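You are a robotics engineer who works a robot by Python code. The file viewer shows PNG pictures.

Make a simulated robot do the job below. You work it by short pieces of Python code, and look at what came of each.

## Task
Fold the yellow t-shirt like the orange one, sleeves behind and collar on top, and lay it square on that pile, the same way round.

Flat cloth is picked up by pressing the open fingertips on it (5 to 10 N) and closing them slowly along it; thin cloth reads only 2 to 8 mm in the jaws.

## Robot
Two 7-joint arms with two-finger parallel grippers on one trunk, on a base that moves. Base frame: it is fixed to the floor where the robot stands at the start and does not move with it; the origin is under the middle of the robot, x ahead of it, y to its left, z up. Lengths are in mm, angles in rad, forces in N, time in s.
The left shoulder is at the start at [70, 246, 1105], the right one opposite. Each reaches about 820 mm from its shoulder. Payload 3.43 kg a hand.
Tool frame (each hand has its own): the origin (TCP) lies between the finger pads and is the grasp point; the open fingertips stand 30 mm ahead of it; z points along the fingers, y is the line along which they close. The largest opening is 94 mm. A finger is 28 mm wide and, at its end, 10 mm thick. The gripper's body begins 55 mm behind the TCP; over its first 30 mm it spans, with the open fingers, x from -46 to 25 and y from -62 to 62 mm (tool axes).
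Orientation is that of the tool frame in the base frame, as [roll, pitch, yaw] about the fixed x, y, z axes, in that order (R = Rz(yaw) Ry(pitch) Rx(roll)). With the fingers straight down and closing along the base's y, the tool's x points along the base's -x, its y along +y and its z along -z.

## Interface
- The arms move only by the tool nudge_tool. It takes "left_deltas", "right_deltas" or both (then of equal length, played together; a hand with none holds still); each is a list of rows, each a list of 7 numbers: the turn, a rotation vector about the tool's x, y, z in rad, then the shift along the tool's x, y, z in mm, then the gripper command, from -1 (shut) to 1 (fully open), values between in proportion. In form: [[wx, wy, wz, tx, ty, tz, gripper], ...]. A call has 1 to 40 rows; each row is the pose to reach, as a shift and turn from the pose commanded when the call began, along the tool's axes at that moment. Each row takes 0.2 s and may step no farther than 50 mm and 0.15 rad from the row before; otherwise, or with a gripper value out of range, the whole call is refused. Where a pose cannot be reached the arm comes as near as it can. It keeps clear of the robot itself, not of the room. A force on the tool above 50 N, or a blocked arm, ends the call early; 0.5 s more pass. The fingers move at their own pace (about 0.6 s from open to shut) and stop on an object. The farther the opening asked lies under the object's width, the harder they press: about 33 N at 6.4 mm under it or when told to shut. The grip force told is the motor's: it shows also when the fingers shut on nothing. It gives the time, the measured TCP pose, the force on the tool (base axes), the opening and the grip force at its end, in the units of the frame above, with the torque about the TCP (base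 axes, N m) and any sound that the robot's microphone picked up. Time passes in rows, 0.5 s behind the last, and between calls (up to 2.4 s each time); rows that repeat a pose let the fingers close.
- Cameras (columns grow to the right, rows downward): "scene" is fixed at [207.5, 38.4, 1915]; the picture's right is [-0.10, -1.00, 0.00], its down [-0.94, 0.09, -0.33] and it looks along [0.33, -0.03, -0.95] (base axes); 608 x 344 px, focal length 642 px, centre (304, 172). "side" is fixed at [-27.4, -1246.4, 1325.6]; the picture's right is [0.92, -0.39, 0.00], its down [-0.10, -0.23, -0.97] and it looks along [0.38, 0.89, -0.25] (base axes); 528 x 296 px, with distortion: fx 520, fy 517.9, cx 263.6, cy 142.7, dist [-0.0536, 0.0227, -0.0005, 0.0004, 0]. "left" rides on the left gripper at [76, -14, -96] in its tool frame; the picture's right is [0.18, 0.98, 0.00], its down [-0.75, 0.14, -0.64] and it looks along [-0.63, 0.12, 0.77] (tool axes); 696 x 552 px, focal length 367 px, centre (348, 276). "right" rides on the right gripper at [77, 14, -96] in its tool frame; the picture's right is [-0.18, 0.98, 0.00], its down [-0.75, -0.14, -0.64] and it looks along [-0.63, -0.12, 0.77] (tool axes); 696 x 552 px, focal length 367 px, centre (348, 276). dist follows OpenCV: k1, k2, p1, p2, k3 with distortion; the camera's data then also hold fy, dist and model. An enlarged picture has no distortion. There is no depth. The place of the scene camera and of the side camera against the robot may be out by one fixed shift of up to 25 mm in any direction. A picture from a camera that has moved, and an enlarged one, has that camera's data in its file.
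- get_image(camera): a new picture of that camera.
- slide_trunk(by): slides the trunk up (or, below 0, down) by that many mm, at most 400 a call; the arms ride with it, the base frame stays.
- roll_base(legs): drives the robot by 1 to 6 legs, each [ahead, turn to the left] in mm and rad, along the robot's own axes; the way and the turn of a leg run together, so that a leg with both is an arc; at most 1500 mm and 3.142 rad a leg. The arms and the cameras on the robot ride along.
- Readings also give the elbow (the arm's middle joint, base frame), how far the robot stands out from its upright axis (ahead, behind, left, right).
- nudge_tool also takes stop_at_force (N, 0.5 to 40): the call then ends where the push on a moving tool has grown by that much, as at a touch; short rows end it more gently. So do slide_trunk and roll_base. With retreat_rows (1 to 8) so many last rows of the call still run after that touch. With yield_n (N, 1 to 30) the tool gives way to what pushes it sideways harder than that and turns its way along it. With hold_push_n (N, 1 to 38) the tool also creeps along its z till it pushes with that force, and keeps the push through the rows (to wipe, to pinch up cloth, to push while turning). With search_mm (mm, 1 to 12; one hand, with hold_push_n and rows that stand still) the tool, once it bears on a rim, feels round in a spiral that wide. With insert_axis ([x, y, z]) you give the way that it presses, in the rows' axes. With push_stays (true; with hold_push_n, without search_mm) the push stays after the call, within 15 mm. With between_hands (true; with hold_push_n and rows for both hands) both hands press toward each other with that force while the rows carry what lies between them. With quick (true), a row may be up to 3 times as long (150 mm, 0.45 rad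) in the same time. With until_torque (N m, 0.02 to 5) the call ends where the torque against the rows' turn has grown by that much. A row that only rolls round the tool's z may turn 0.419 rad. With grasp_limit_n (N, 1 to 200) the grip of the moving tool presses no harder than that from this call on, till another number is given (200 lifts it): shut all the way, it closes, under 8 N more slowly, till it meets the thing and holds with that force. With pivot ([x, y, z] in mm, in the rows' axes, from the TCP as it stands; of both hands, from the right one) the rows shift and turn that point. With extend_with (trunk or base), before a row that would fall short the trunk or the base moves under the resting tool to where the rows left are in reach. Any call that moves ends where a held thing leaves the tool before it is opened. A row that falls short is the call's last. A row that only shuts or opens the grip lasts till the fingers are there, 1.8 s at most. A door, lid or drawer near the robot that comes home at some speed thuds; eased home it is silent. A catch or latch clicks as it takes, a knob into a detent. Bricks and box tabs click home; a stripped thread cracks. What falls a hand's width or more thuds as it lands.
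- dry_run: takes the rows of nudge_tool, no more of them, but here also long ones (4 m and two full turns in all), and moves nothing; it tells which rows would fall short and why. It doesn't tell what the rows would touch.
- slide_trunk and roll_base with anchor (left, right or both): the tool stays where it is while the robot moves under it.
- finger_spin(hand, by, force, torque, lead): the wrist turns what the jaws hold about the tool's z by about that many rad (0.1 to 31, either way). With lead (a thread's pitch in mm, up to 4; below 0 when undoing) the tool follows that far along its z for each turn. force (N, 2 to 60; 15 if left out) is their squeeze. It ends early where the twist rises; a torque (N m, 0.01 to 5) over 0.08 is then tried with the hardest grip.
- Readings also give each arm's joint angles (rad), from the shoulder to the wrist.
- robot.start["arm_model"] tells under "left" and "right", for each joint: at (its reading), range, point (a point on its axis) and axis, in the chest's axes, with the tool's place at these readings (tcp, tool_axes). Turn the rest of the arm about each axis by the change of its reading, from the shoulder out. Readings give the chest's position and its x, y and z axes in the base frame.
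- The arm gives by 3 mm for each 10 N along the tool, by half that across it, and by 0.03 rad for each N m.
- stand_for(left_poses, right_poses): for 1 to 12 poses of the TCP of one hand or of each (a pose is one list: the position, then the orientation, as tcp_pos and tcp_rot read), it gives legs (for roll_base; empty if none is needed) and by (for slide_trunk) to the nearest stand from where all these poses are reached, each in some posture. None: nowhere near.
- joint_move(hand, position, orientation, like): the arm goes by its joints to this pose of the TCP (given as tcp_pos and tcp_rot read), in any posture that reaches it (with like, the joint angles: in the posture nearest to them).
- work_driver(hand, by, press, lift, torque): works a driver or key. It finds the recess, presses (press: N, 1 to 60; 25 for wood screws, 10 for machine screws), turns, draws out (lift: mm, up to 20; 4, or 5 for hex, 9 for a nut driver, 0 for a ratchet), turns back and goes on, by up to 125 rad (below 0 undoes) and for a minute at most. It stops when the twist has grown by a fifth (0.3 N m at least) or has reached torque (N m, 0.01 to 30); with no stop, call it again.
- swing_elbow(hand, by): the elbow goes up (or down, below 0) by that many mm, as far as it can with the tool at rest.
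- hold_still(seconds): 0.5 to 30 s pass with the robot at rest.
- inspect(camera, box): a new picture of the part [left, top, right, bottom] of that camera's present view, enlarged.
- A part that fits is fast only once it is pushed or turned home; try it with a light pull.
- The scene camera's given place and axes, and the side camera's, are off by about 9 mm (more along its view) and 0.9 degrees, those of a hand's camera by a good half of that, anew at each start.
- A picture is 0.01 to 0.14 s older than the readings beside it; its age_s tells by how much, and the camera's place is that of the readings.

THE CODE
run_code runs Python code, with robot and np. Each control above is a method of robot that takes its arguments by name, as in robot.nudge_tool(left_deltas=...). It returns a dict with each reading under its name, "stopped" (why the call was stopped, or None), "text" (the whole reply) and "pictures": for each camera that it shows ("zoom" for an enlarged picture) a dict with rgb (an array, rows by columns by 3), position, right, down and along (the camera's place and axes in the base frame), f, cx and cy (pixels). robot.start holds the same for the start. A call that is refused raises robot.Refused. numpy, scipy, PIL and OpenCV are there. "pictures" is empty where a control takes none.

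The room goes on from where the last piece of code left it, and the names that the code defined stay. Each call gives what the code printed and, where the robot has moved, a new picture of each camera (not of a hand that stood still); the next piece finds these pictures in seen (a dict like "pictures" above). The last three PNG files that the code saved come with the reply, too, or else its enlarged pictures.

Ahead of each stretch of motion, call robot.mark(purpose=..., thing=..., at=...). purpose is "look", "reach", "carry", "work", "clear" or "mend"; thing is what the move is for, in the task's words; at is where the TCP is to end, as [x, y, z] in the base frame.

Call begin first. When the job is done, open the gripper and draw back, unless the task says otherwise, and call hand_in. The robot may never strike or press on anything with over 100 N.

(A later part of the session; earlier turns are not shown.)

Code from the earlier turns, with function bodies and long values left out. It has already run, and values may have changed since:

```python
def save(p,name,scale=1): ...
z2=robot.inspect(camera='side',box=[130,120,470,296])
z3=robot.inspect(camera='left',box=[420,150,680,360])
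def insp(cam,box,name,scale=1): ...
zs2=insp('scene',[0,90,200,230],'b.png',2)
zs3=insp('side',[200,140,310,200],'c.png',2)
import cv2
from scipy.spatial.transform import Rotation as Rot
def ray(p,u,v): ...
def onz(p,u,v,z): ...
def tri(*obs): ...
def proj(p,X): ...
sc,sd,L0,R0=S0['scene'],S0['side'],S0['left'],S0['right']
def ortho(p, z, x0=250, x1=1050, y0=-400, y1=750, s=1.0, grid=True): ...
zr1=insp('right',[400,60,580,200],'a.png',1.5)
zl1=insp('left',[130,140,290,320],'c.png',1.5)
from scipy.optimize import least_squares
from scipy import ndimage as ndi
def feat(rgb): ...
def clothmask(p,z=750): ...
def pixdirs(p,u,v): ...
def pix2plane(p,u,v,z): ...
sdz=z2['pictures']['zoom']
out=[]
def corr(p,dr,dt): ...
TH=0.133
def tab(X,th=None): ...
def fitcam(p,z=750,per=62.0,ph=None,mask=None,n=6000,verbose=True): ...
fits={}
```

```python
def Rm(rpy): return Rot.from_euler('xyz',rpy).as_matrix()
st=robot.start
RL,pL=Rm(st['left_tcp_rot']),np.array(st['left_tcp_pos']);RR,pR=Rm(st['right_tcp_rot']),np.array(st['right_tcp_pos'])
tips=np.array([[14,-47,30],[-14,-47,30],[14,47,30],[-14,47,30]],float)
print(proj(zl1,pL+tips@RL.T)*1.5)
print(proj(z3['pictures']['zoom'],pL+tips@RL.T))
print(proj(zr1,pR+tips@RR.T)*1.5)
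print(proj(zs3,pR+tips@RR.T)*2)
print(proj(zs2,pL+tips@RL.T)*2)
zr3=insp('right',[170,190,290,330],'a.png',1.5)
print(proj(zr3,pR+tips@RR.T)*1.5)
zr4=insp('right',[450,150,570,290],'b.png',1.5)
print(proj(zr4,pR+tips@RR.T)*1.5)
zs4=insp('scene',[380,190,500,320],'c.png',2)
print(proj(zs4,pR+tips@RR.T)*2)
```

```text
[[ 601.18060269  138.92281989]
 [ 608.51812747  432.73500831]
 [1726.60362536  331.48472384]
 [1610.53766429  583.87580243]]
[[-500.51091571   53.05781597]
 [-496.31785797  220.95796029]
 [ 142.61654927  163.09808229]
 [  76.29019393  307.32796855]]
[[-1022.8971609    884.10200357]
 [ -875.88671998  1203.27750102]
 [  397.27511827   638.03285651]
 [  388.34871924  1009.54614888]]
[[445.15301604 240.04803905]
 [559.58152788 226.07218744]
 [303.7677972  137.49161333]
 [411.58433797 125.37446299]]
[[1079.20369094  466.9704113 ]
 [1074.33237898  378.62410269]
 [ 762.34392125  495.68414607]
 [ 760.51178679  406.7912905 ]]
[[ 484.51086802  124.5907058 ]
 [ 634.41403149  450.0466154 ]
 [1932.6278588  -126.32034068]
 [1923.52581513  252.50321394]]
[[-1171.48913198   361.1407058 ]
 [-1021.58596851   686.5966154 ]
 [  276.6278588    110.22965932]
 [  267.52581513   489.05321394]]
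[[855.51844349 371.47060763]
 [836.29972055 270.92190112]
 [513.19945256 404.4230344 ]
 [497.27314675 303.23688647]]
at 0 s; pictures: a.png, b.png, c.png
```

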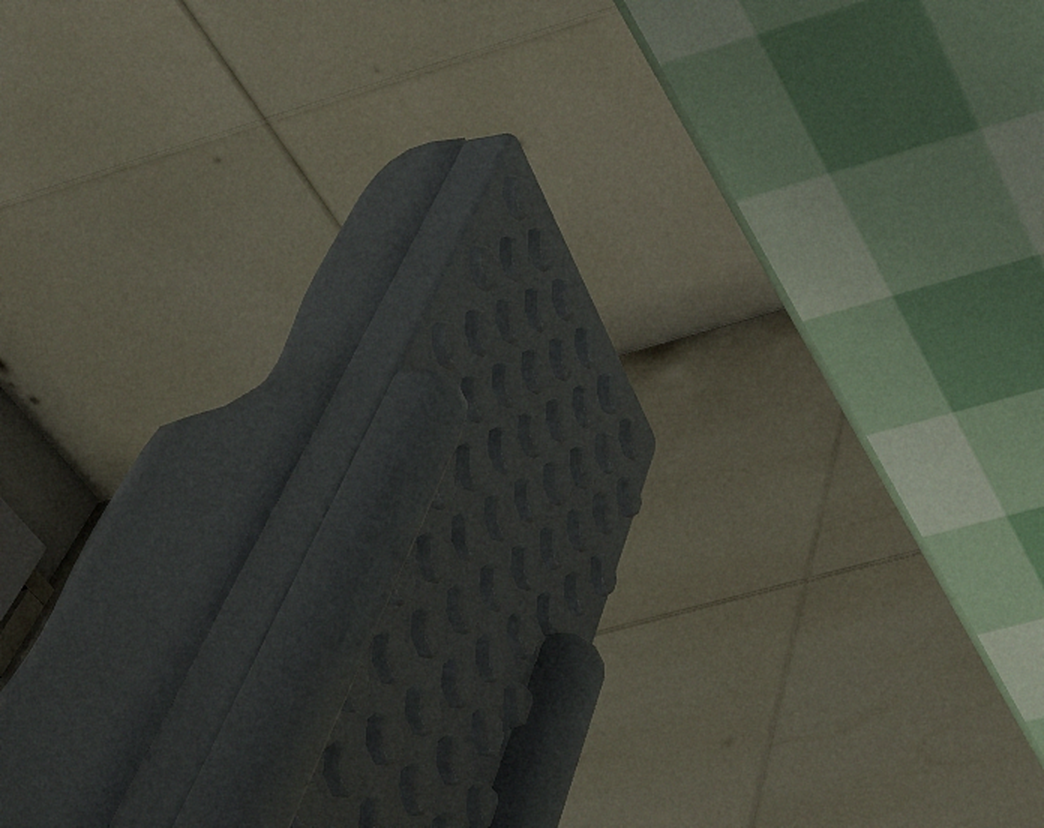

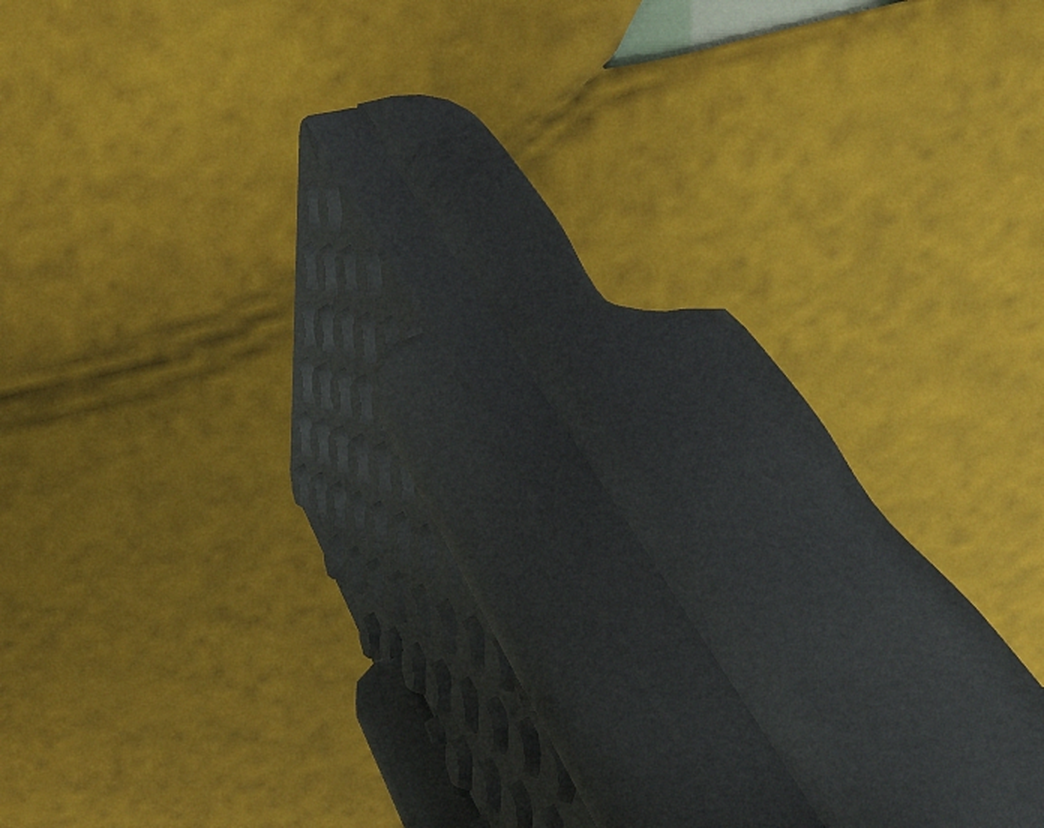

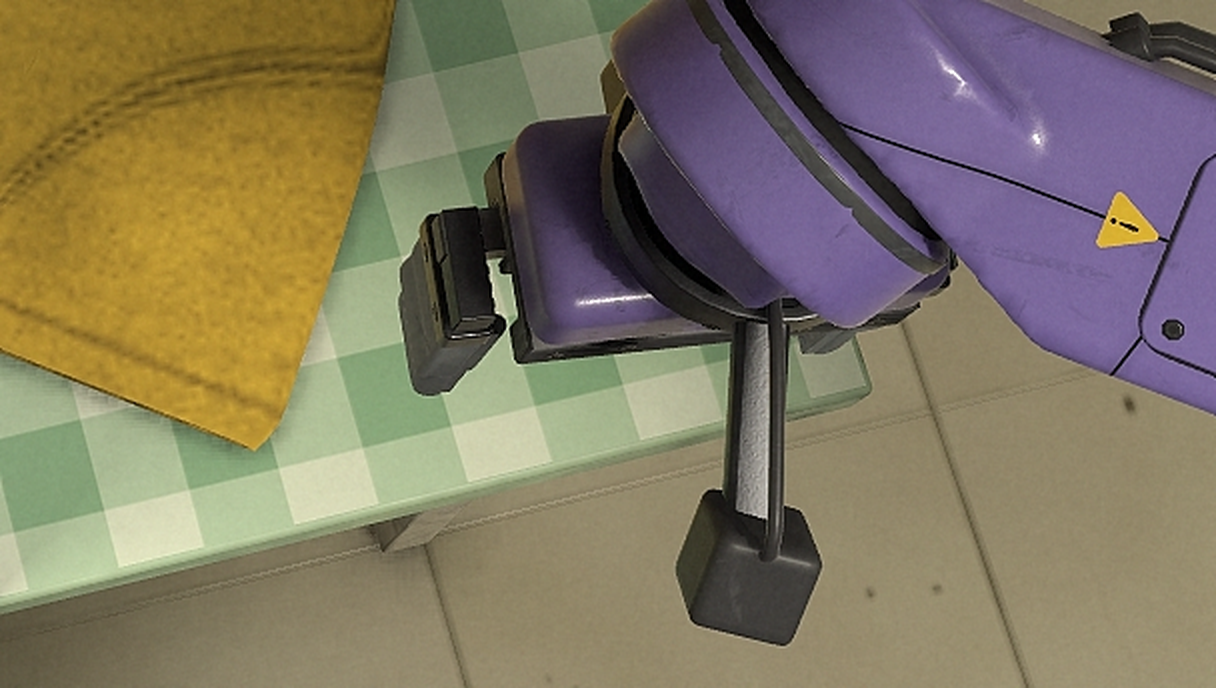

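```python
c_,s_=np.cos(TH),np.sin(TH);eA=np.array([c_,s_,0]);eB=np.array([-s_,c_,0])
pat={}
for nm,k in (('sc',-1),('sd',0),('L',0),('R',-1)):
    q=dict(fits[nm][0]);q['position']=q['position']+k*62*eB;pat[nm]=q
told={'sc':sc,'sd':sdz,'L':L0,'R':R0}
C0=np.array([600,100,750.])
def simcam(q,x):
    R=Rot.from_rotvec([0,0,x[3]]).as_matrix();r=dict(q)
    for k in ('right','down','along'): r[k]=R@q[k]
    r['position']=(1+x[4])*R@(q['position']-C0)+C0+x[:3];return r
def axes(p): return np.stack([p['right'],p['down'],p['along']],1)
def withpose(p,q):
    r=dict(p)
    for k in ('right','down','along','position'): r[k]=q[k]
    return r
z3z=z3['pictures']['zoom']
fobs=[('L',zl1,pL+RL@[14,-47,30],(597/1.5,108/1.5)),('L',zl1,pL+RL@[-14,-47,30],(605/1.5,390/1.5)),
('L',z3z,pL+RL@[14,47,30],(113,144)),('L',z3z,pL+RL@[-14,47,30],(53,282)),
('R',zr3,pR+RR@[14,-47,30],(514/1.5,130/1.5)),('R',zr3,pR+RR@[-14,-47,30],(658/1.5,445/1.5)),
('R',zr4,pR+RR@[14,47,30],(301/1.5,117/1.5)),('R',zr4,pR+RR@[-14,47,30],(290/1.5,490/1.5)),
('sc',zs4,pR+RR@[14,47,30],(449/2,393/2)),('sc',zs2,pL+RL@[14,-57,30],(1044/2,455/2)),
('sd',zs3,pR+RR@[14,47,30],(297/2,229/2)),('sd',zs3,pR+RR@[-14,47,30],(414/2,220/2)),('sd',zs3,pR+RR@[14,-57,30],(453/2,346/2)),('sd',zs3,pR+RR@[-14,-57,30],(584/2,335/2))]
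def resid(x,show=False):
    r=[];cams={}
    for i,nm in enumerate(pat):
        q=simcam(pat[nm],x)
        e=x[5+6*i:11+6*i]   # slack in the pattern fit: turn about the table centre, shift
        Rs=Rot.from_rotvec(e[:3]).as_matrix()
        for k in ('right','down','along'): q[k]=Rs@q[k]
        q['position']=Rs@(q['position']-C0)+C0+e[3:]
        r+=list(e[:3]/0.002)+list(e[3:]/(np.array([.7,.7,.7]) if nm in 'LR' else np.array([1,1,3])))
        cams[nm]=q
        dr=Rot.from_matrix(axes(q)@axes(told[nm]).T).as_rotvec();dt=q['position']-told[nm]['position']
        sp,sr=(3.5,0.006) if nm in 'LR' else (15,0.01)
        r+=list(dt/sp)+list(dr/sr)
        if show: print(nm,dt.round(1),np.degrees(dr).round(2))
    for nm,z,X,uv in fobs:
        q=withpose(z,cams[nm]);d=np.linalg.norm(X-q['position'])
        e=(proj(q,X)[0]-uv)*d/z['f'];r+=list(e/1.2)
        if show: print(nm,e.round(1),end='; ')
    return cams if show else np.array(r)
o=least_squares(resid,np.zeros(29),x_scale=[5,5,5,.01,.01]+([.002]*3+[1]*3)*4)
print(o.x[:5].round(4),o.cost);cams=resid(o.x,True)
xs=o.x[:5]
print(np.sqrt(np.diag(np.linalg.inv(o.jac.T@o.jac)))[:5])
```

```text
[-3.06840e+00  1.57934e+01  2.63126e+01 -3.00000e-04 -3.65000e-02] 12.614383457316302
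sc [ -8.2 -16.7 -15.4] [-0.06 -0.47 -0.39]
sd [-5.6 -1.9 10.7] [ 0.5  -0.46 -0.18]
L [-1.7  2.6  7. ] [-0.22 -0.28  0.17]
R [-1.3 -0.5 -0.4] [-0.37 -0.37 -0.16]
L [-0.1 -0.2]; L [-0.2  0.1]; L [0.1 0. ]; L [-0.2  0.5]; R [-0.2 -0.3]; R [0.1 0.3]; R [ 0.1 -0.3]; R [ 0. -0.]; sc [0.8 0.2]; sc [-1.  0.]; sd [1.3 0.3]; sd [-1.1 -0.5]; sd [1.7 0.3]; sd [-2.  -0.4]; [1.10097692 0.81618683 1.66498984 0.00239762 0.00304629]
at 0 s; pictures: none, as the robot has not moved
```

```python
ZT=776.3
CAL={}
for nm,cam in (('sc','scene'),('sd','side')):
    CAL[cam]=cams[nm]
HC={'left':(RL.T@axes(cams['L']),RL.T@(cams['L']['position']-pL)),'right':(RR.T@axes(cams['R']),RR.T@(cams['R']['position']-pR))}
HD={}
for h,nm in (('left','L'),('right','R')):
    A0=axes(told[nm]);HD[h]=(A0.T@axes(cams[nm]),A0.T@(cams[nm]['position']-told[nm]['position']))
def cal(p,cam):
    if cam in CAL: return withpose(p,CAL[cam])
    A0=axes(p);A=A0@HD[cam][0];q=dict(p)
    q['right'],q['down'],q['along']=A[:,0],A[:,1],A[:,2];q['position']=np.array(p['position'])+A0@HD[cam][1];return q
a=ortho(cal(sc,'scene'),ZT+3);b=ortho(cal(sdz,'side'),ZT+3);c=ortho(cal(L0,'left'),ZT+3);d=ortho(cal(R0,'right'),ZT+3)
save(a,'a.png');save(b,'b.png');save(((a.astype(int)+c+d)//3).astype(np.uint8),'c.png')
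scC,sdC,LC,RC=cal(sc,'scene'),cal(sd,'side'),cal(L0,'left'),cal(R0,'right')
t=tri((scC,1107/2.2,36/2.2),(sdC,943/2.5,249/2.5));print('shelf corner top',t);zsh=t[0][2]
print('shelf edge',onz(scC,0,255/2.2,zsh),onz(scC,400/2.2,180/2.2,zsh),onz(scC,1107/2.2,36/2.2,zsh))
print('shelf corner bottom',tri((scC,1103/2.2,48/2.2),(sdC,943/2.5,261/2.5)))
```

```text
shelf corner top (array([ 656. , -295.1, 1155.8]), [0.6, 0.6])
shelf edge [ 576.16236533  370.46300963 1155.8       ] [ 601.00184209  139.16686238 1155.8       ] [ 655.37896689 -294.65994055 1155.8       ]
shelf corner bottom (array([ 655.4, -296. , 1144.7]), [1.3, 1.3])
at 0 s; pictures: a.png, b.png, c.png
```

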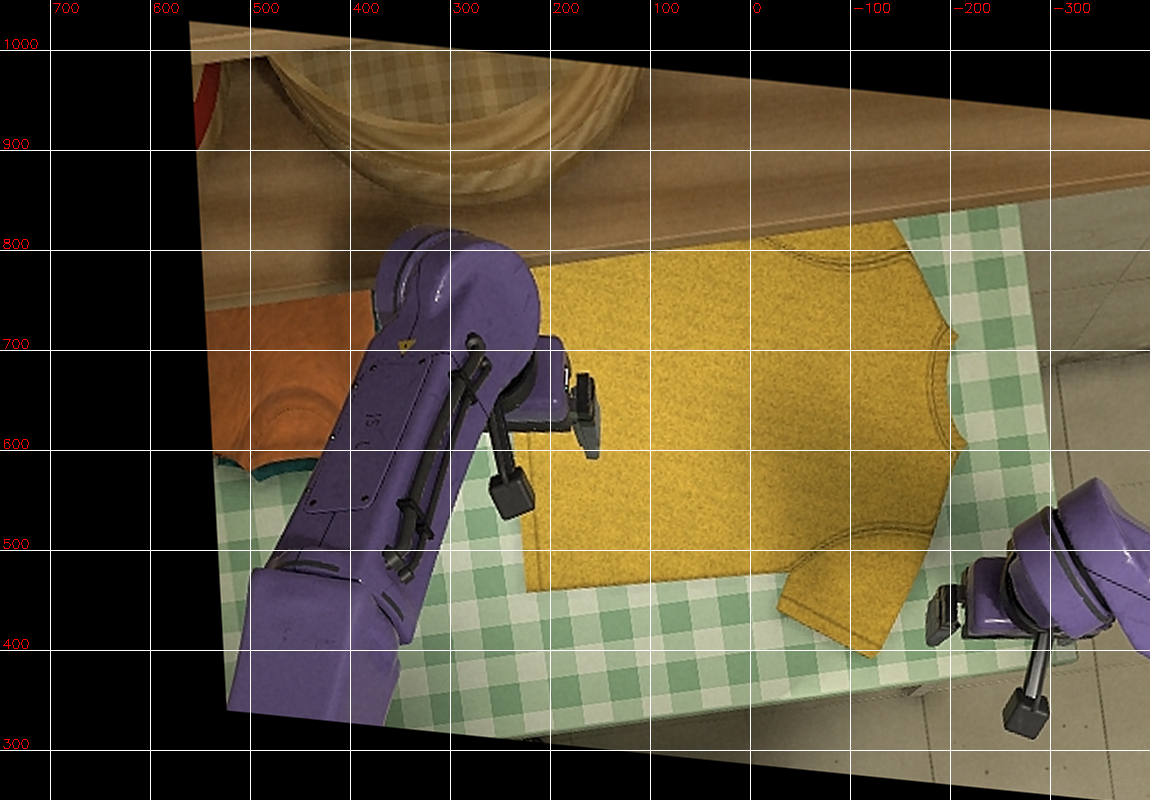

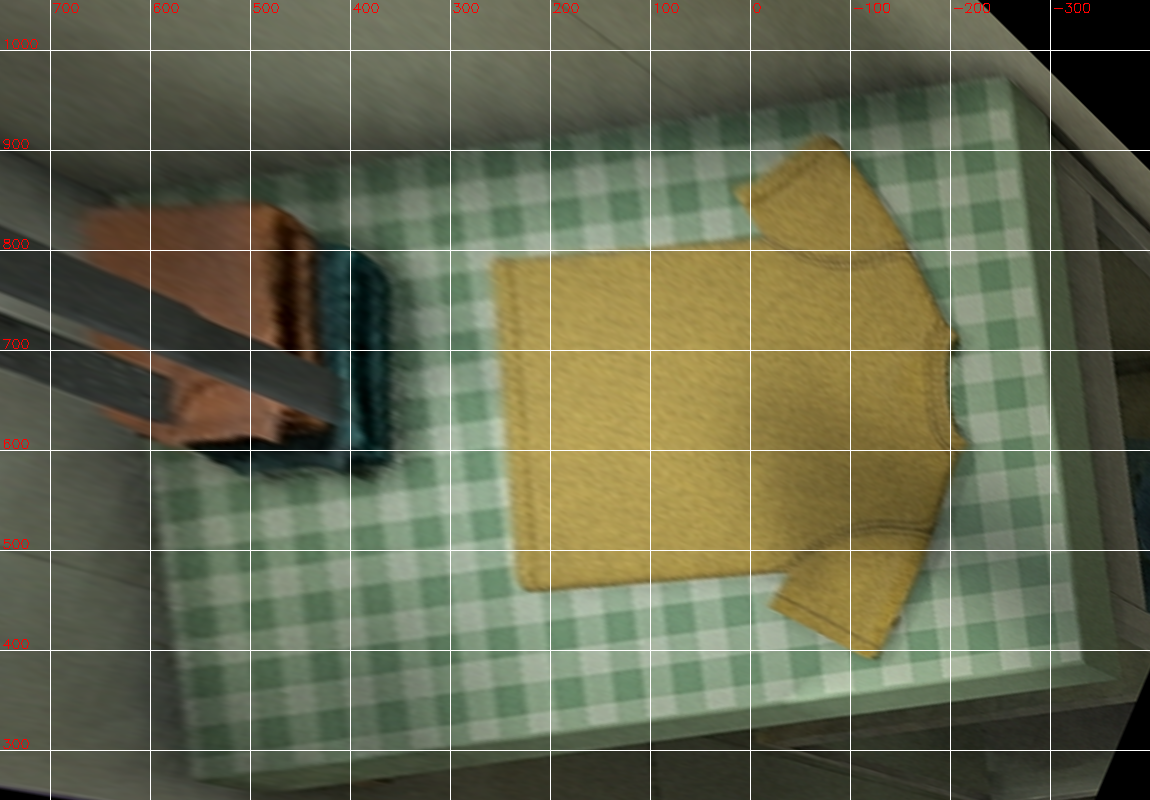

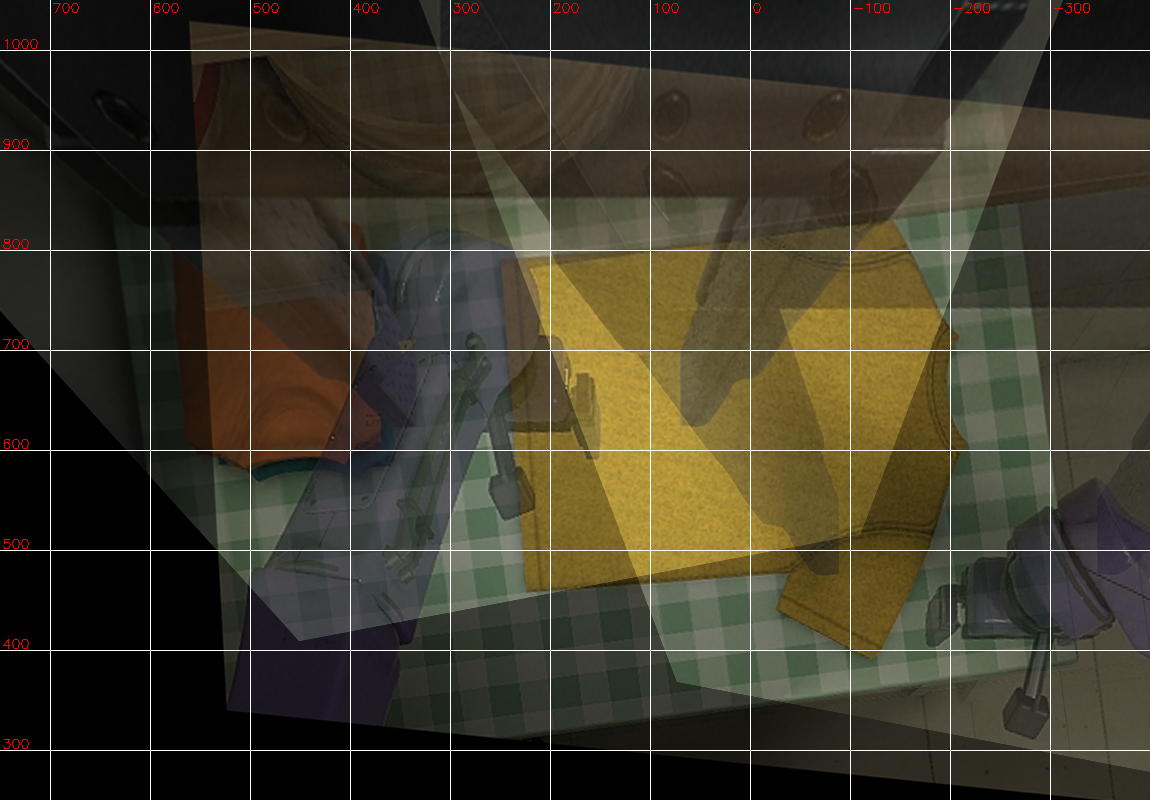

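```python
z3C=cal(z3z,'left');zs3C=cal(zs3,'side');zs2C=cal(zs2,'scene')
print('orange neck R',tri((z3C,307,95),(zs3C,355/2,305/2)))
print('orange neck L',tri((z3C,545,124),(zs3C,250/2,236/2),(zs2C,97/2,580/2)))
print('teal neck R',tri((z3C,292,54),(zs3C,337/2,364/2)))
print('teal neck L',tri((z3C,518,93),(zs3C,244/2,292/2),(zs2C,124/2,602/2)))
print('orange far right',tri((z3C,73,462),(zs3C,905/2,243/2)))
print('teal far right',tri((z3C,51,412),(zs3C,897/2,312/2)))
for z in (810,818):
    print(z,[onz(z3C,u,v,z).round() for u,v in ((603,195),(590,222),(500,345),(390,482),(185,175),(200,130),(73,462),(80,425))])
    print('  side',[onz(zs3C,u/2,v/2,z).round() for u,v in ((690,131),(905,238),(600,141))])
    print('  scene',[onz(zs2C,u/2,v/2,z).round() for u,v in ((433,102),(443,200))])
za=insp('side',[250,50,480,130],'a.png',2.4)
zb=insp('side',[180,200,480,296],'b.png',2)
save(ortho(z3C,815,x0=540,x1=860,y0=300,y1=640,s=3),'c.png')
```

```text
orange neck R (array([575.4, 387.9, 807.6]), [0.1, 0.1])
orange neck L (array([569.5, 488.6, 807.1]), [0.8, 0.9, 1.0])
teal neck R (array([567.9, 386.2, 786.5]), [0.4, 0.4])
teal neck L (array([566.9, 487.8, 785.5]), [0.6, 0.5, 0.6])
orange far right (array([790.9, 371.3, 811.3]), [0.5, 0.5])
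teal far right (array([781.1, 359.7, 787.6]), [1.7, 1.7])
810 [array([593., 530., 810.]), array([606., 534., 810.]), array([675., 541., 810.]), array([774., 545., 810.]), array([617., 355., 810.]), array([596., 352., 810.]), array([792., 372., 810.]), array([764., 366., 810.])]
  side [array([786., 559., 810.]), array([797., 382., 810.]), array([746., 558., 810.])]
  scene [array([745., 370., 810.]), array([704., 366., 810.])]
818 [array([589., 522., 818.]), array([602., 526., 818.]), array([670., 532., 818.]), array([766., 536., 818.]), array([613., 351., 818.]), array([593., 348., 818.]), array([783., 367., 818.]), array([757., 361., 818.])]
  side [array([774., 531., 818.]), array([784., 357., 818.]), array([734., 531., 818.])]
  scene [array([741., 367., 818.]), array([701., 363., 818.])]
at 0 s; pictures: a.png, b.png, c.png
```

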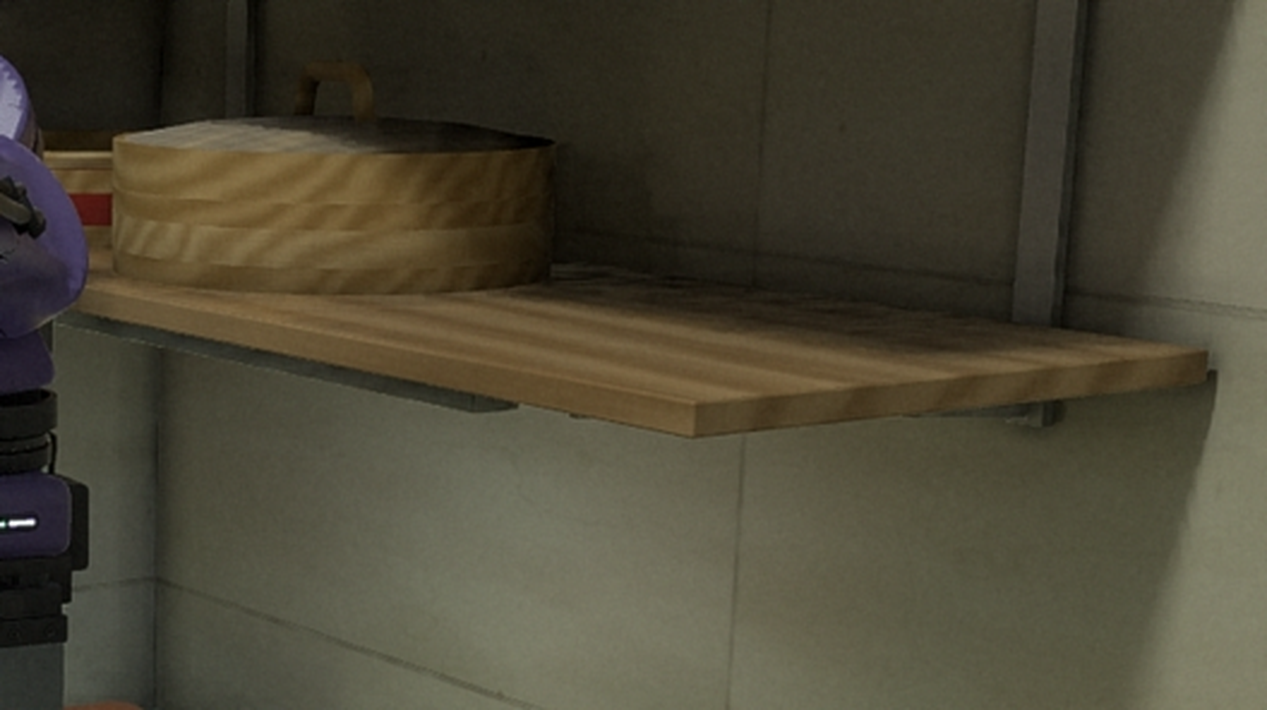

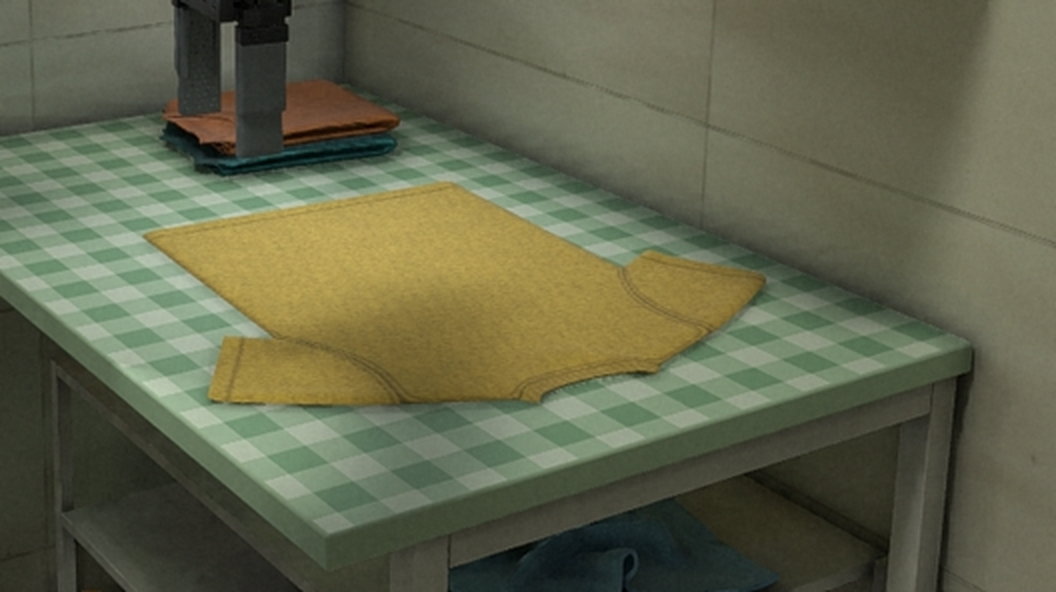

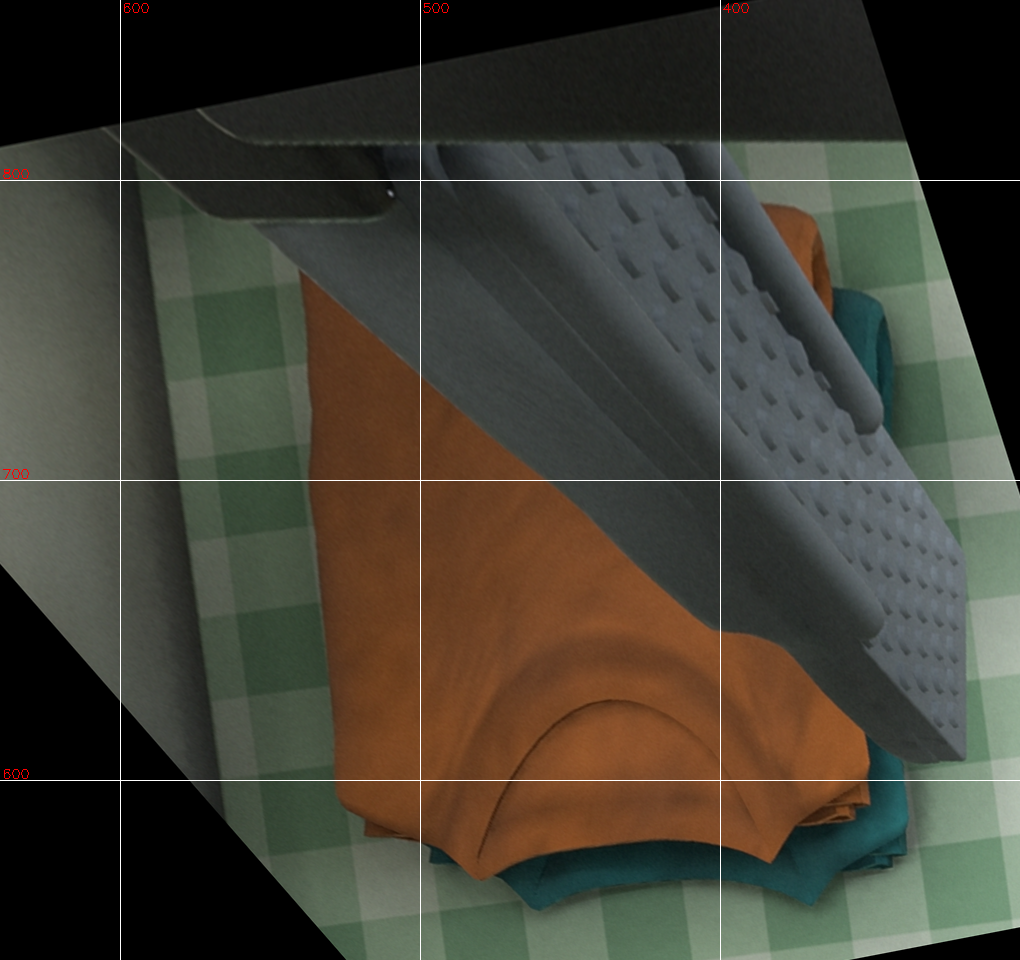

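```python
AM=robot.start['arm_model']
def fk(h,q,chest=(np.array([0,0,1104.7]),np.eye(3))):
    m=AM[h];R=np.eye(3);t=np.zeros(3);pts=[];axs=[]
    for i in range(7):
        p=np.array(m['point'][i]);a=np.array(m['axis'][i]);a=a/np.linalg.norm(a)
        pts.append(R@p+t);axs.append(R@a)
        Ri=Rot.from_rotvec(a*(q[i]-m['at'][i])).as_matrix()
        t=R@(p-Ri@p)+t;R=R@Ri
    c,C=chest
    return C@(R@np.array(m['tcp'])+t)+c, C@R@np.array(m['tool_axes']).T, np.array(pts)@C.T+c, np.array(axs)@C.T
def ik(h,q,p,R,chest,it=30):
    q=np.array(q,float);rg=np.array(AM[h]['range'])
    for _ in range(it):
        p0,R0_,pts,axs=fk(h,q,chest)
        e=np.r_[p-p0,200*Rot.from_matrix(R@R0_.T).as_rotvec()]
        if np.linalg.norm(e)<0.2: break
        J=np.vstack([np.cross(axs,p0-pts).T,200*axs.T])
        for _2 in range(2):
            dq=J.T@np.linalg.solve(J@J.T+100*np.eye(6),e)
            bad=((q+dq<rg[:,0]+.03)&(dq<0))|((q+dq>rg[:,1]-.03)&(dq>0))
            if not bad.any(): break
            J[:,bad]=0
        q=np.clip(q+dq*min(1,0.3/max(1e-9,np.abs(dq).max())),rg[:,0]+.02,rg[:,1]-.02)
    return q,np.linalg.norm(e)
def shelf_d(P):
    P=np.atleast_2d(P)
    a=((619-0.125*P[:,1])-P[:,0])*0.992;dz=np.maximum(1120-P[:,2],P[:,2]-1158);dy=-300-P[:,1]
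    D=np.stack([a,dz,dy],1);o=np.linalg.norm(np.maximum(D,0),axis=1)
    return np.where(o>0,o,D.max(1))
def wall_d(P):
    P=np.atleast_2d(P);return (525+0.133*P[:,0]-P[:,1])*0.991
def spheres(h,q,chest):
    p,R,pts,axs=fk(h,q,chest);S=[]
    for t in np.linspace(0.3,1,5): S.append(np.r_[pts[1]+t*(pts[3]-pts[1]),70])
    for t in np.linspace(0.1,1,10): S.append(np.r_[pts[3]+t*(pts[5]-pts[3]),58 if t<0.85 else 68])
    for v,r in (((0,0,-135),45),((-10,35,-85),42),((-10,-35,-85),42),((80,14 if h=='right' else -14,-100),25),((0,0,-30),30)):
        S.append(np.r_[p+R@np.array(v,float),r])
    return np.array(S)
def chest_of(r): return np.array(r['chest position'],float),np.array(r['chest axes'],float).T
def sim(paths,r,chest=None,q0=None,show=True):
    chest=chest_of(r) if chest is None else chest;out={}
    for h,path in paths.items():
        q=np.array(r[h+'_joint angles'] if q0 is None else q0[h]);L=[]
        for p,R,g in path:
            q,e=ik(h,q,p,R,chest);S=spheres(h,q,chest)
            L.append((q,e,(shelf_d(S[:,:3])-S[:,3]).min(),(wall_d(S[:,:3])-S[:,3]).min(),S))
        out[h]=L
        if show: print(h,'maxerr %.1f shelf %.0f (row %d) wall %.0f'%(max(l[1] for l in L),min(l[2] for l in L),int(np.argmin([l[2] for l in L])),min(l[3] for l in L)),'q',L[-1][0].round(2),'elbow',L[-1][4][4,:3].round())
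    if len(out)==2 and show:
        d=[(np.linalg.norm(a[4][:,None,:3]-b[4][None,:,:3],axis=2)-a[4][:,3:4]-b[4][None,:,3]).min() for a,b in zip(out['left'],out['right'])]
        print('arm-arm %.0f (row %d)'%(min(d),int(np.argmin(d))))
    return out
def pose(r,h): return np.array(r[h+'_tcp_pos'],float),Rm(r[h+'_tcp_rot'])
def G(w): return float(np.clip(w/47.0-1,-1,1))
def rows(path,ref):
    p0,R0_=ref
    return [[*map(float,Rot.from_matrix(R0_.T@R).as_rotvec()),*map(float,R0_.T@(p-p0)),G(g)] for p,R,g in path]
def down(xdir):
    x=np.array([xdir[0],xdir[1],0.]);x/=np.linalg.norm(x);z=np.array([0,0,-1.]);return np.stack([x,np.cross(z,x),z],1)
def rot(axis,ang): 
    a=np.array(axis,float);return Rot.from_rotvec(a/np.linalg.norm(a)*ang).as_matrix()
def slerp(A,B,t): return Rot.from_rotvec(t*Rot.from_matrix(B@A.T).as_rotvec()).as_matrix()@A
def ease(t): return 0.5*t+0.5*(3*t*t-2*t**3)
def bez(P,t):
    P=[np.array(p,float) for p in P]
    while len(P)>1: P=[(1-t)*a+t*b for a,b in zip(P,P[1:])]
    return P[0]
def curve(P,Ra,Rb,ga,gb,n,tr=1.0):
    return [(bez(P,ease(i/n)),slerp(Ra,Rb,ease(min(1,i/n/tr))),ga+(gb-ga)*min(1,i/n/tr)) for i in range(1,n+1)]
def steps(path,ref):
    P=[ref[0]]+[p for p,_,_ in path];R=[ref[1]]+[r for _,r,_ in path]
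    return round(max(np.linalg.norm(a-b) for a,b in zip(P,P[1:])),1),round(max(Rot.from_matrix(a.T@b).magnitude() for a,b in zip(R,R[1:])),3)
def brief(r):
    print('stopped:',r['stopped'],'t',r['clock'])
    for h in ('left','right'):
        p,R=pose(r,h);print(h,'tip',(p+30*R[:,2]).round(1),'F',r[h+'_contact_force'],'w',r[h+'_grip_width'],'gf',r[h+'_grasp_force'],'elbow',r[h+'_elbow'],'q',r[h+'_joint angles'])
        S=spheres(h,r[h+'_joint angles'],chest_of(r));print('   shelf %.0f wall %.0f'%((shelf_d(S[:,:3])-S[:,3]).min(),(wall_d(S[:,:3])-S[:,3]).min()))
cur=robot.start
def go(paths,dry=False,**kw):
    global cur
    a={h+'_deltas':rows(paths[h],pose(cur,h)) for h in paths}
    if dry:
        print([steps(paths[h],pose(cur,h)) for h in paths]);o=sim(paths,cur);print(robot.dry_run(**a)['text']);return o
    cur=robot.nudge_tool(**a,**kw);brief(cur);return cur
# shirt frame: s from hem to collar, w across (positive = far side)
O=np.array([624.5,236,0.]);eS=np.array([0.078,-0.997,0]);eW=np.array([0.997,0.078,0]);eZ=np.array([0,0,1.])
def sh(s,w,z=0,O_=None): return (O if O_ is None else O_)+s*eS+w*eW+(ZT+z)*eZ
for nm,p in (('hemN',(459,223)),('hemF',(790,249)),('pitN',(478,-37)),('cuffN',(441,-27)),('cuffN2',(392,-122)),('shN',(518,-186)),('neckN',(607,-216)),('neckF',(712,-208)),('shF',(797,-162)),('cuffF',(857,2)),('cuffF2',(914,-83))):
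    d=np.r_[p,0]-O;print(nm,round(d@eS),round(d@eW),end='; ')
print()
gL=sh(24,-144,0);gR=sh(318,-216,0)
RLg=down(-eS);RRg=down(-eS)
pl,Rl=pose(cur,'left');pr,Rr=pose(cur,'right')
P1={'left':curve([pl,gL+eZ*190,gL+eZ*60],Rl,RLg,94,32,14,0.92),'right':curve([pr,gR+eZ*190,gR+eZ*60],Rr,RRg,94,36,14,0.92)}
o=go(P1,dry=True)
```

```text
hemN 0 -166; hemF 0 166; pitN 261 -167; cuffN 248 -203; cuffN2 339 -260; shN 412 -139; neckN 449 -53; neckF 449 53; shF 410 141; cuffF 251 214; cuffF2 341 264; 
[(np.float64(19.9), 0.145), (np.float64(20.0), 0.145)]
left maxerr 0.2 shelf 20 (row 0) wall 170 q [ 2.33  0.28  0.32  1.86 -0.53 -0.77 -0.65] elbow [ 293.  318. 1277.]
right maxerr 0.2 shelf 135 (row 9) wall 570 q [ 2.12  0.38  0.74  1.95  1.65  1.03 -0.71] elbow [ 316. -336. 1231.]
arm-arm 137 (row 10)
every row is in reach
at 0 s; pictures: scene, side
```

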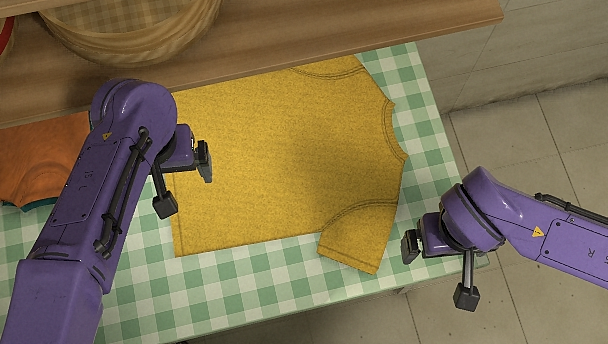

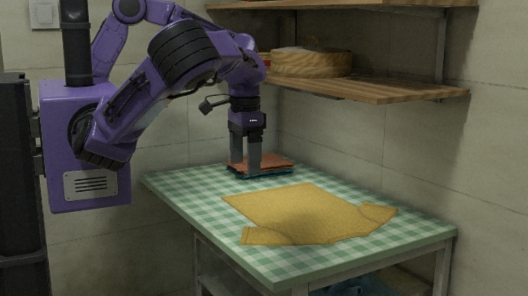

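```python
gL=sh(24,-141,0);gR=sh(318,-215,0)
P1={'left':curve([pl,gL+eZ*215-eW*10,gL+eZ*130,gL+eZ*52],Rl,RLg,94,32,14,0.95),'right':curve([pr,gR+eZ*200,gR+eZ*120,gR+eZ*52],Rr,RRg,94,36,14,0.95)}
o=go(P1,dry=True)
robot.mark(purpose='reach',thing='yellow t-shirt (near hem corner and near sleeve)',at=list(map(float,gR+eZ*30)))
go(P1)
```

```text
[(np.float64(20.8), 0.14), (np.float64(21.6), 0.14)]
left maxerr 0.2 shelf 22 (row 0) wall 174 q [ 2.3   0.28  0.32  1.84 -0.54 -0.75 -0.66] elbow [ 298.  316. 1272.]
right maxerr 0.1 shelf 132 (row 8) wall 569 q [ 2.11  0.37  0.74  1.94  1.65  1.01 -0.7 ] elbow [ 319. -334. 1227.]
arm-arm 135 (row 10)
every row is in reach
stopped: None t 3.4
left tip [485.7 200.9 798.5] F [0.2, -0.3, 0.4] w 33.3 gf 0.0 elbow [298.0, 313.0, 1273.0] q [2.304, 0.265, 0.311, 1.836, -0.524, -0.754, -0.661]
   shelf 77 wall 179
right tip [435.  -97.6 797.8] F [0.5, -0.4, 0.5] w 36.9 gf 0.1 elbow [320.0, -335.0, 1226.0] q [2.098, 0.379, 0.744, 1.936, 1.641, 1.021, -0.703]
   shelf 151 wall 570
at 3 s; pictures: scene, right, left, side
```

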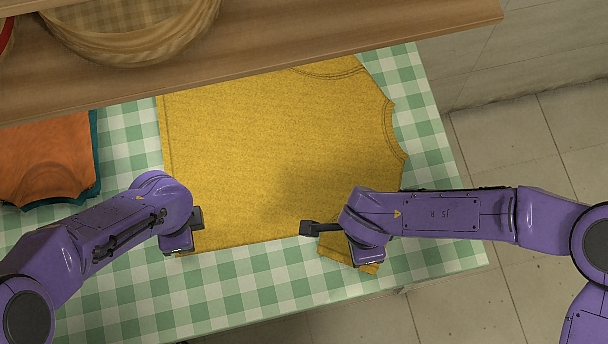

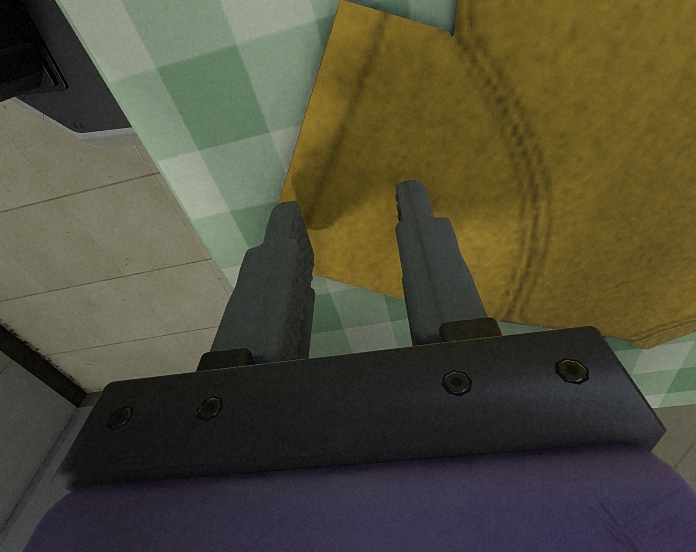

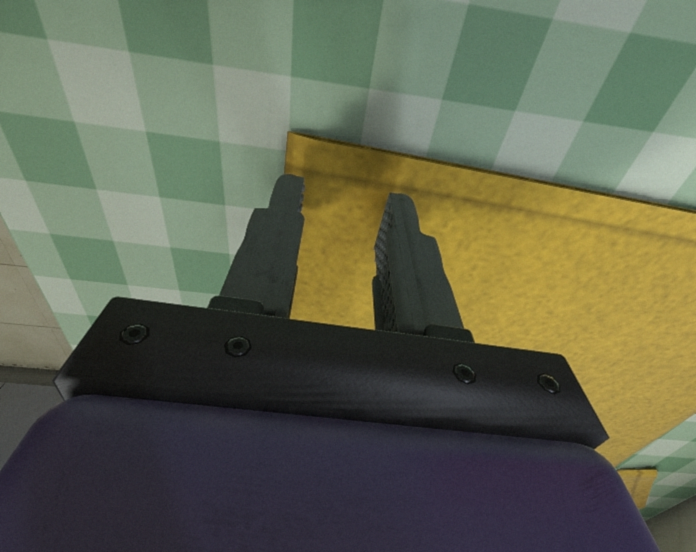

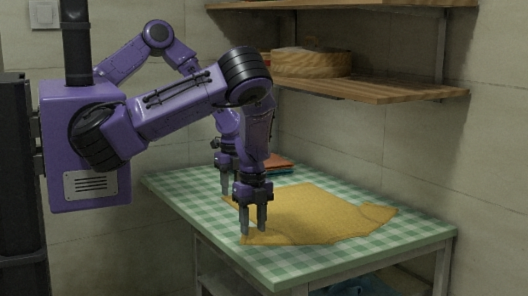

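```python
def foot(r,h,z):
    p,R=pose(r,h);w=r[h+'_grip_width']/2;out=[]
    for sg in (-1,1):
        P=np.array([[14,sg*w,30],[-14,sg*w,30],[-14,sg*(w+10),30],[14,sg*(w+10),30]])@R.T+p
        P=P+np.outer((z-P[:,2])/R[2,2],R[:,2]);out.append(P)
    return out
def drawfoot(pic,polys):
    im=pic['rgb'].copy()
    for P in polys: cv2.polylines(im,[proj(pic,P).round().astype(np.int32)],True,(255,0,0),1)
    return im
ims=[]
for h in ('left','right'):
    p=cal(seen[h],h);ims.append(drawfoot(p,foot(cur,h,ZT+3)))
save(np.hstack(ims),'a.png')
print(tri((cal(seen['left'],'left'),288,131),(LC,409,8)))
print(tri((cal(seen['right'],'right'),452,35),(cal(zr1,'right'),720/1.5,596/1.5)))
save(ortho(cal(seen['scene'],'scene'),815,x0=520,x1=860,y0=280,y1=600,s=3),'b.png')
pile0=cal(robot.inspect(camera='scene',box=[0,90,160,230])['pictures']['zoom'],'scene')
save(ortho(pile0,815,x0=520,x1=860,y0=280,y1=600,s=3),'b.png')
pile0s=cal(insp('side',[200,140,310,200],'c.png',2),'side')
```

```text
(array([457.4, 222.2, 780.9]), [0.9, 0.9])
(array([473.9, -40.2, 782.8]), [0.5, 0.5])
at 3 s; pictures: a.png, b.png, c.png
```

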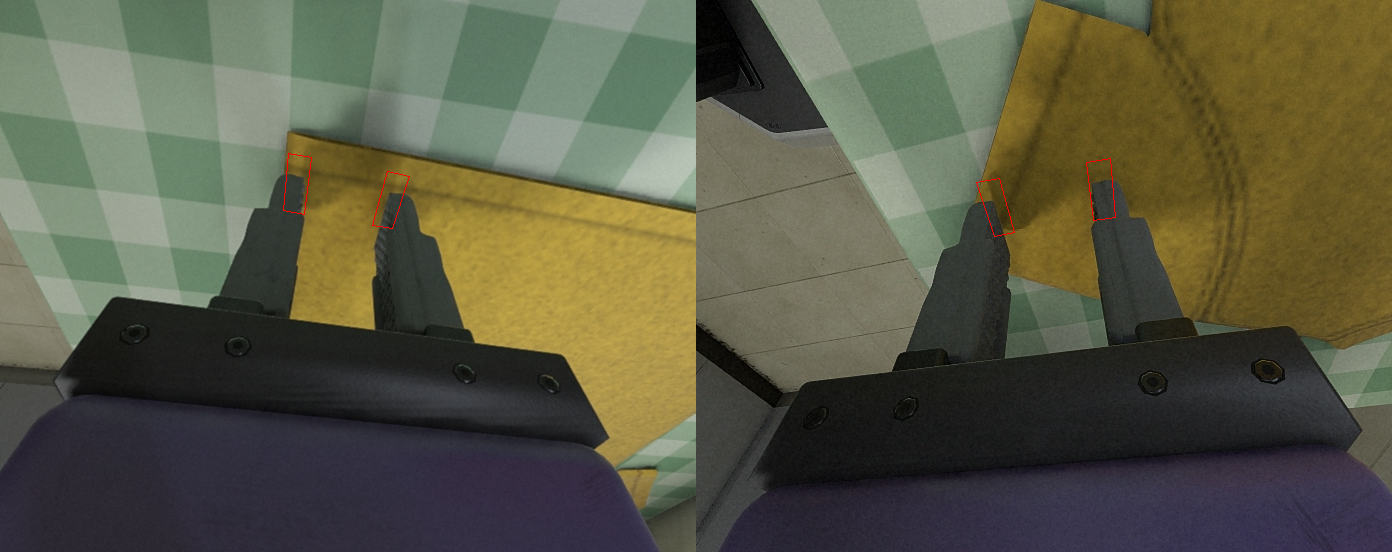

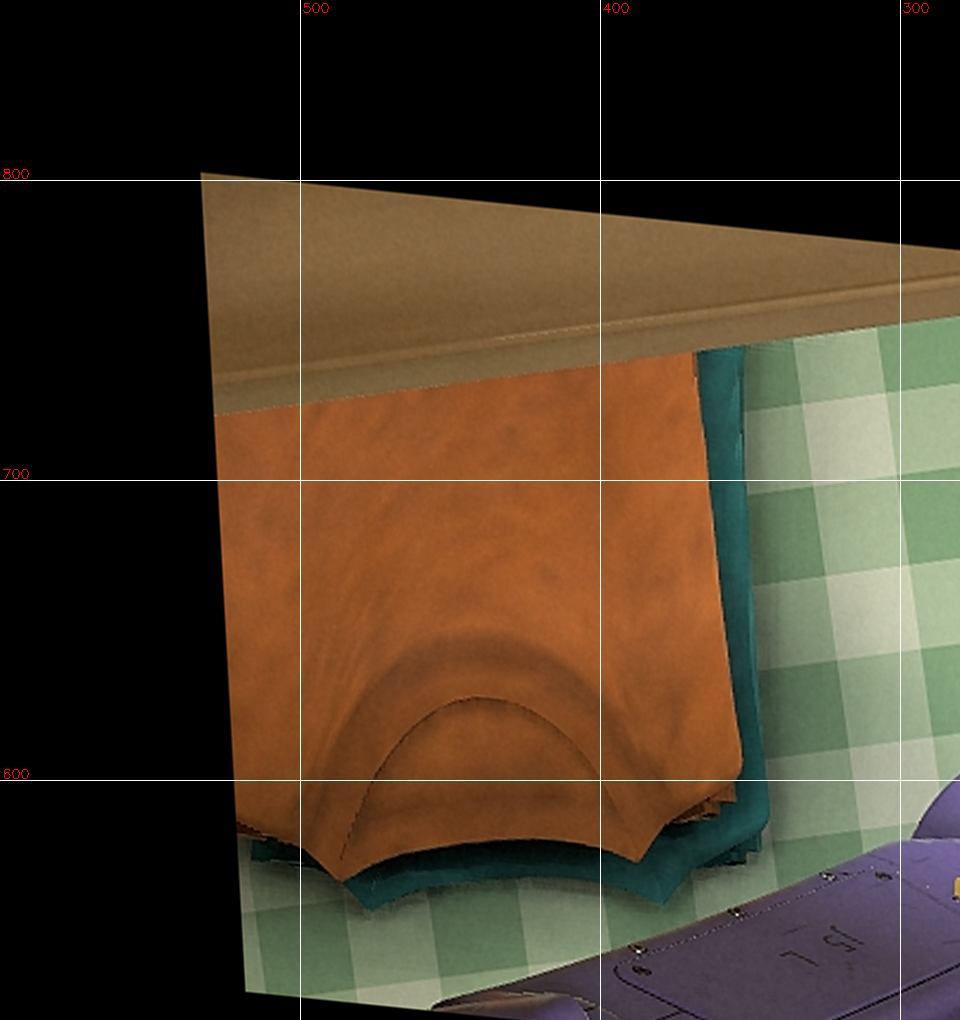

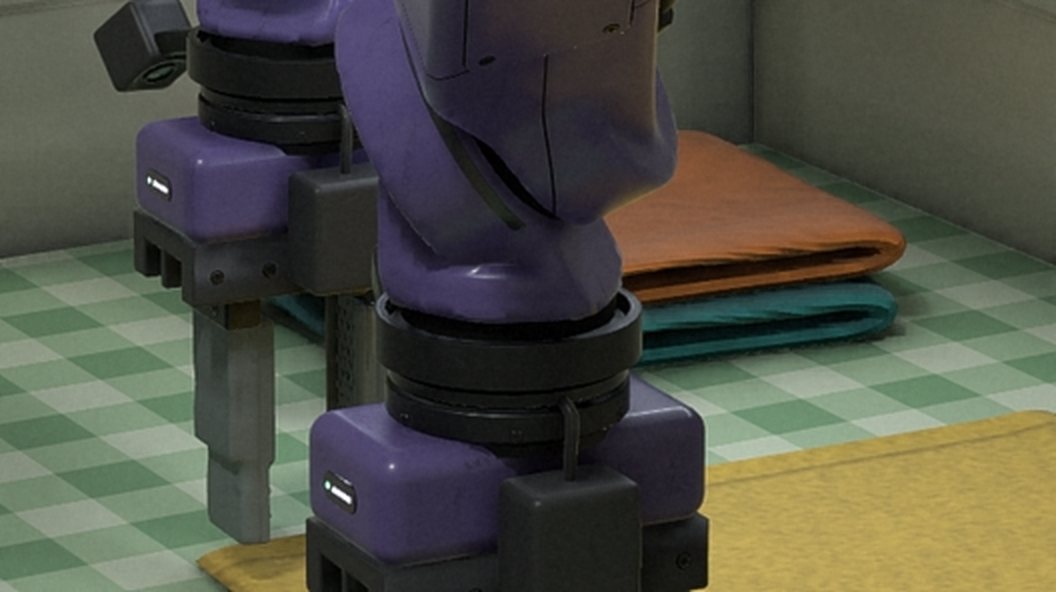

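```python
def still(h,gs,dz=None,dv=None):
    p,R=pose(cur,h);n=len(gs)
    dz=[0]*n if dz is None else dz
    return [(p+R[:,2]*dz[i]+(0 if dv is None else dv[i]),R,gs[i]) for i in range(n)]
dz=[6,10,10,10,10,10,10]
go({'left':still('left',[32]*7,dz),'right':still('right',[36]*7,dz)},hold_push_n=7)
print(cur['text'])
```

```text
stopped: None t 5.0
left tip [486.  200.9 782. ] F [1.4, 0.5, 7.1] w 31.2 gf 0.0 elbow [306.0, 309.0, 1264.0] q [2.26, 0.248, 0.3, 1.819, -0.546, -0.707, -0.663]
   shelf 86 wall 184
right tip [434.6 -97.3 782.4] F [1.4, -0.5, 6.0] w 34.8 gf 0.1 elbow [325.0, -331.0, 1217.0] q [2.061, 0.365, 0.733, 1.92, 1.62, 0.991, -0.677]
   shelf 159 wall 570
clock: 5.0
left_tcp_pos: [486.0, 200.8, 812.0]
left_tcp_rot: [3.14, -0.003, 1.655]
left_contact_force: [1.4, 0.5, 7.1]
left_mean force: [0.99, 0.4, 4.75]
left_moment: [0.08, -0.11, 0.01]
left_grip_width: 31.2
left_grasp_force: 0.0
left_joint angles: [2.26, 0.248, 0.3, 1.819, -0.546, -0.707, -0.663]
left_elbow: [306.0, 309.0, 1264.0]
right_tcp_pos: [434.6, -97.3, 812.4]
right_tcp_rot: [-3.14, 0.0, 1.649]
right_contact_force: [1.4, -0.5, 6.0]
right_mean force: [1.1, -0.3, 2.94]
right_moment: [0.01, 0.08, 0.02]
right_grip_width: 34.8
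right_grasp_force: 0.1
right_joint angles: [2.061, 0.365, 0.733, 1.92, 1.62, 0.991, -0.677]
right_elbow: [325.0, -331.0, 1217.0]
left joints allow a turn about the tool's z of: [2.793, -3.142]
right joints allow a turn about the tool's z of: [3.665, -2.269]
trunk travel left (down, up): [-685.0, 155.0]
robot x, y, heading: [-0.0, 1.6, -0.005]
stands out: [550.0, 270.0, 370.0, 400.0]
chest position: [-0.6, -0.1, 1105.3]
chest axes: [[1.0, 0.0, 0.0007], [0.0, 1.0, 0.0001], [-0.0007, -0.0001, 1.0]]
at 5 s; pictures: scene, right, left, side
```

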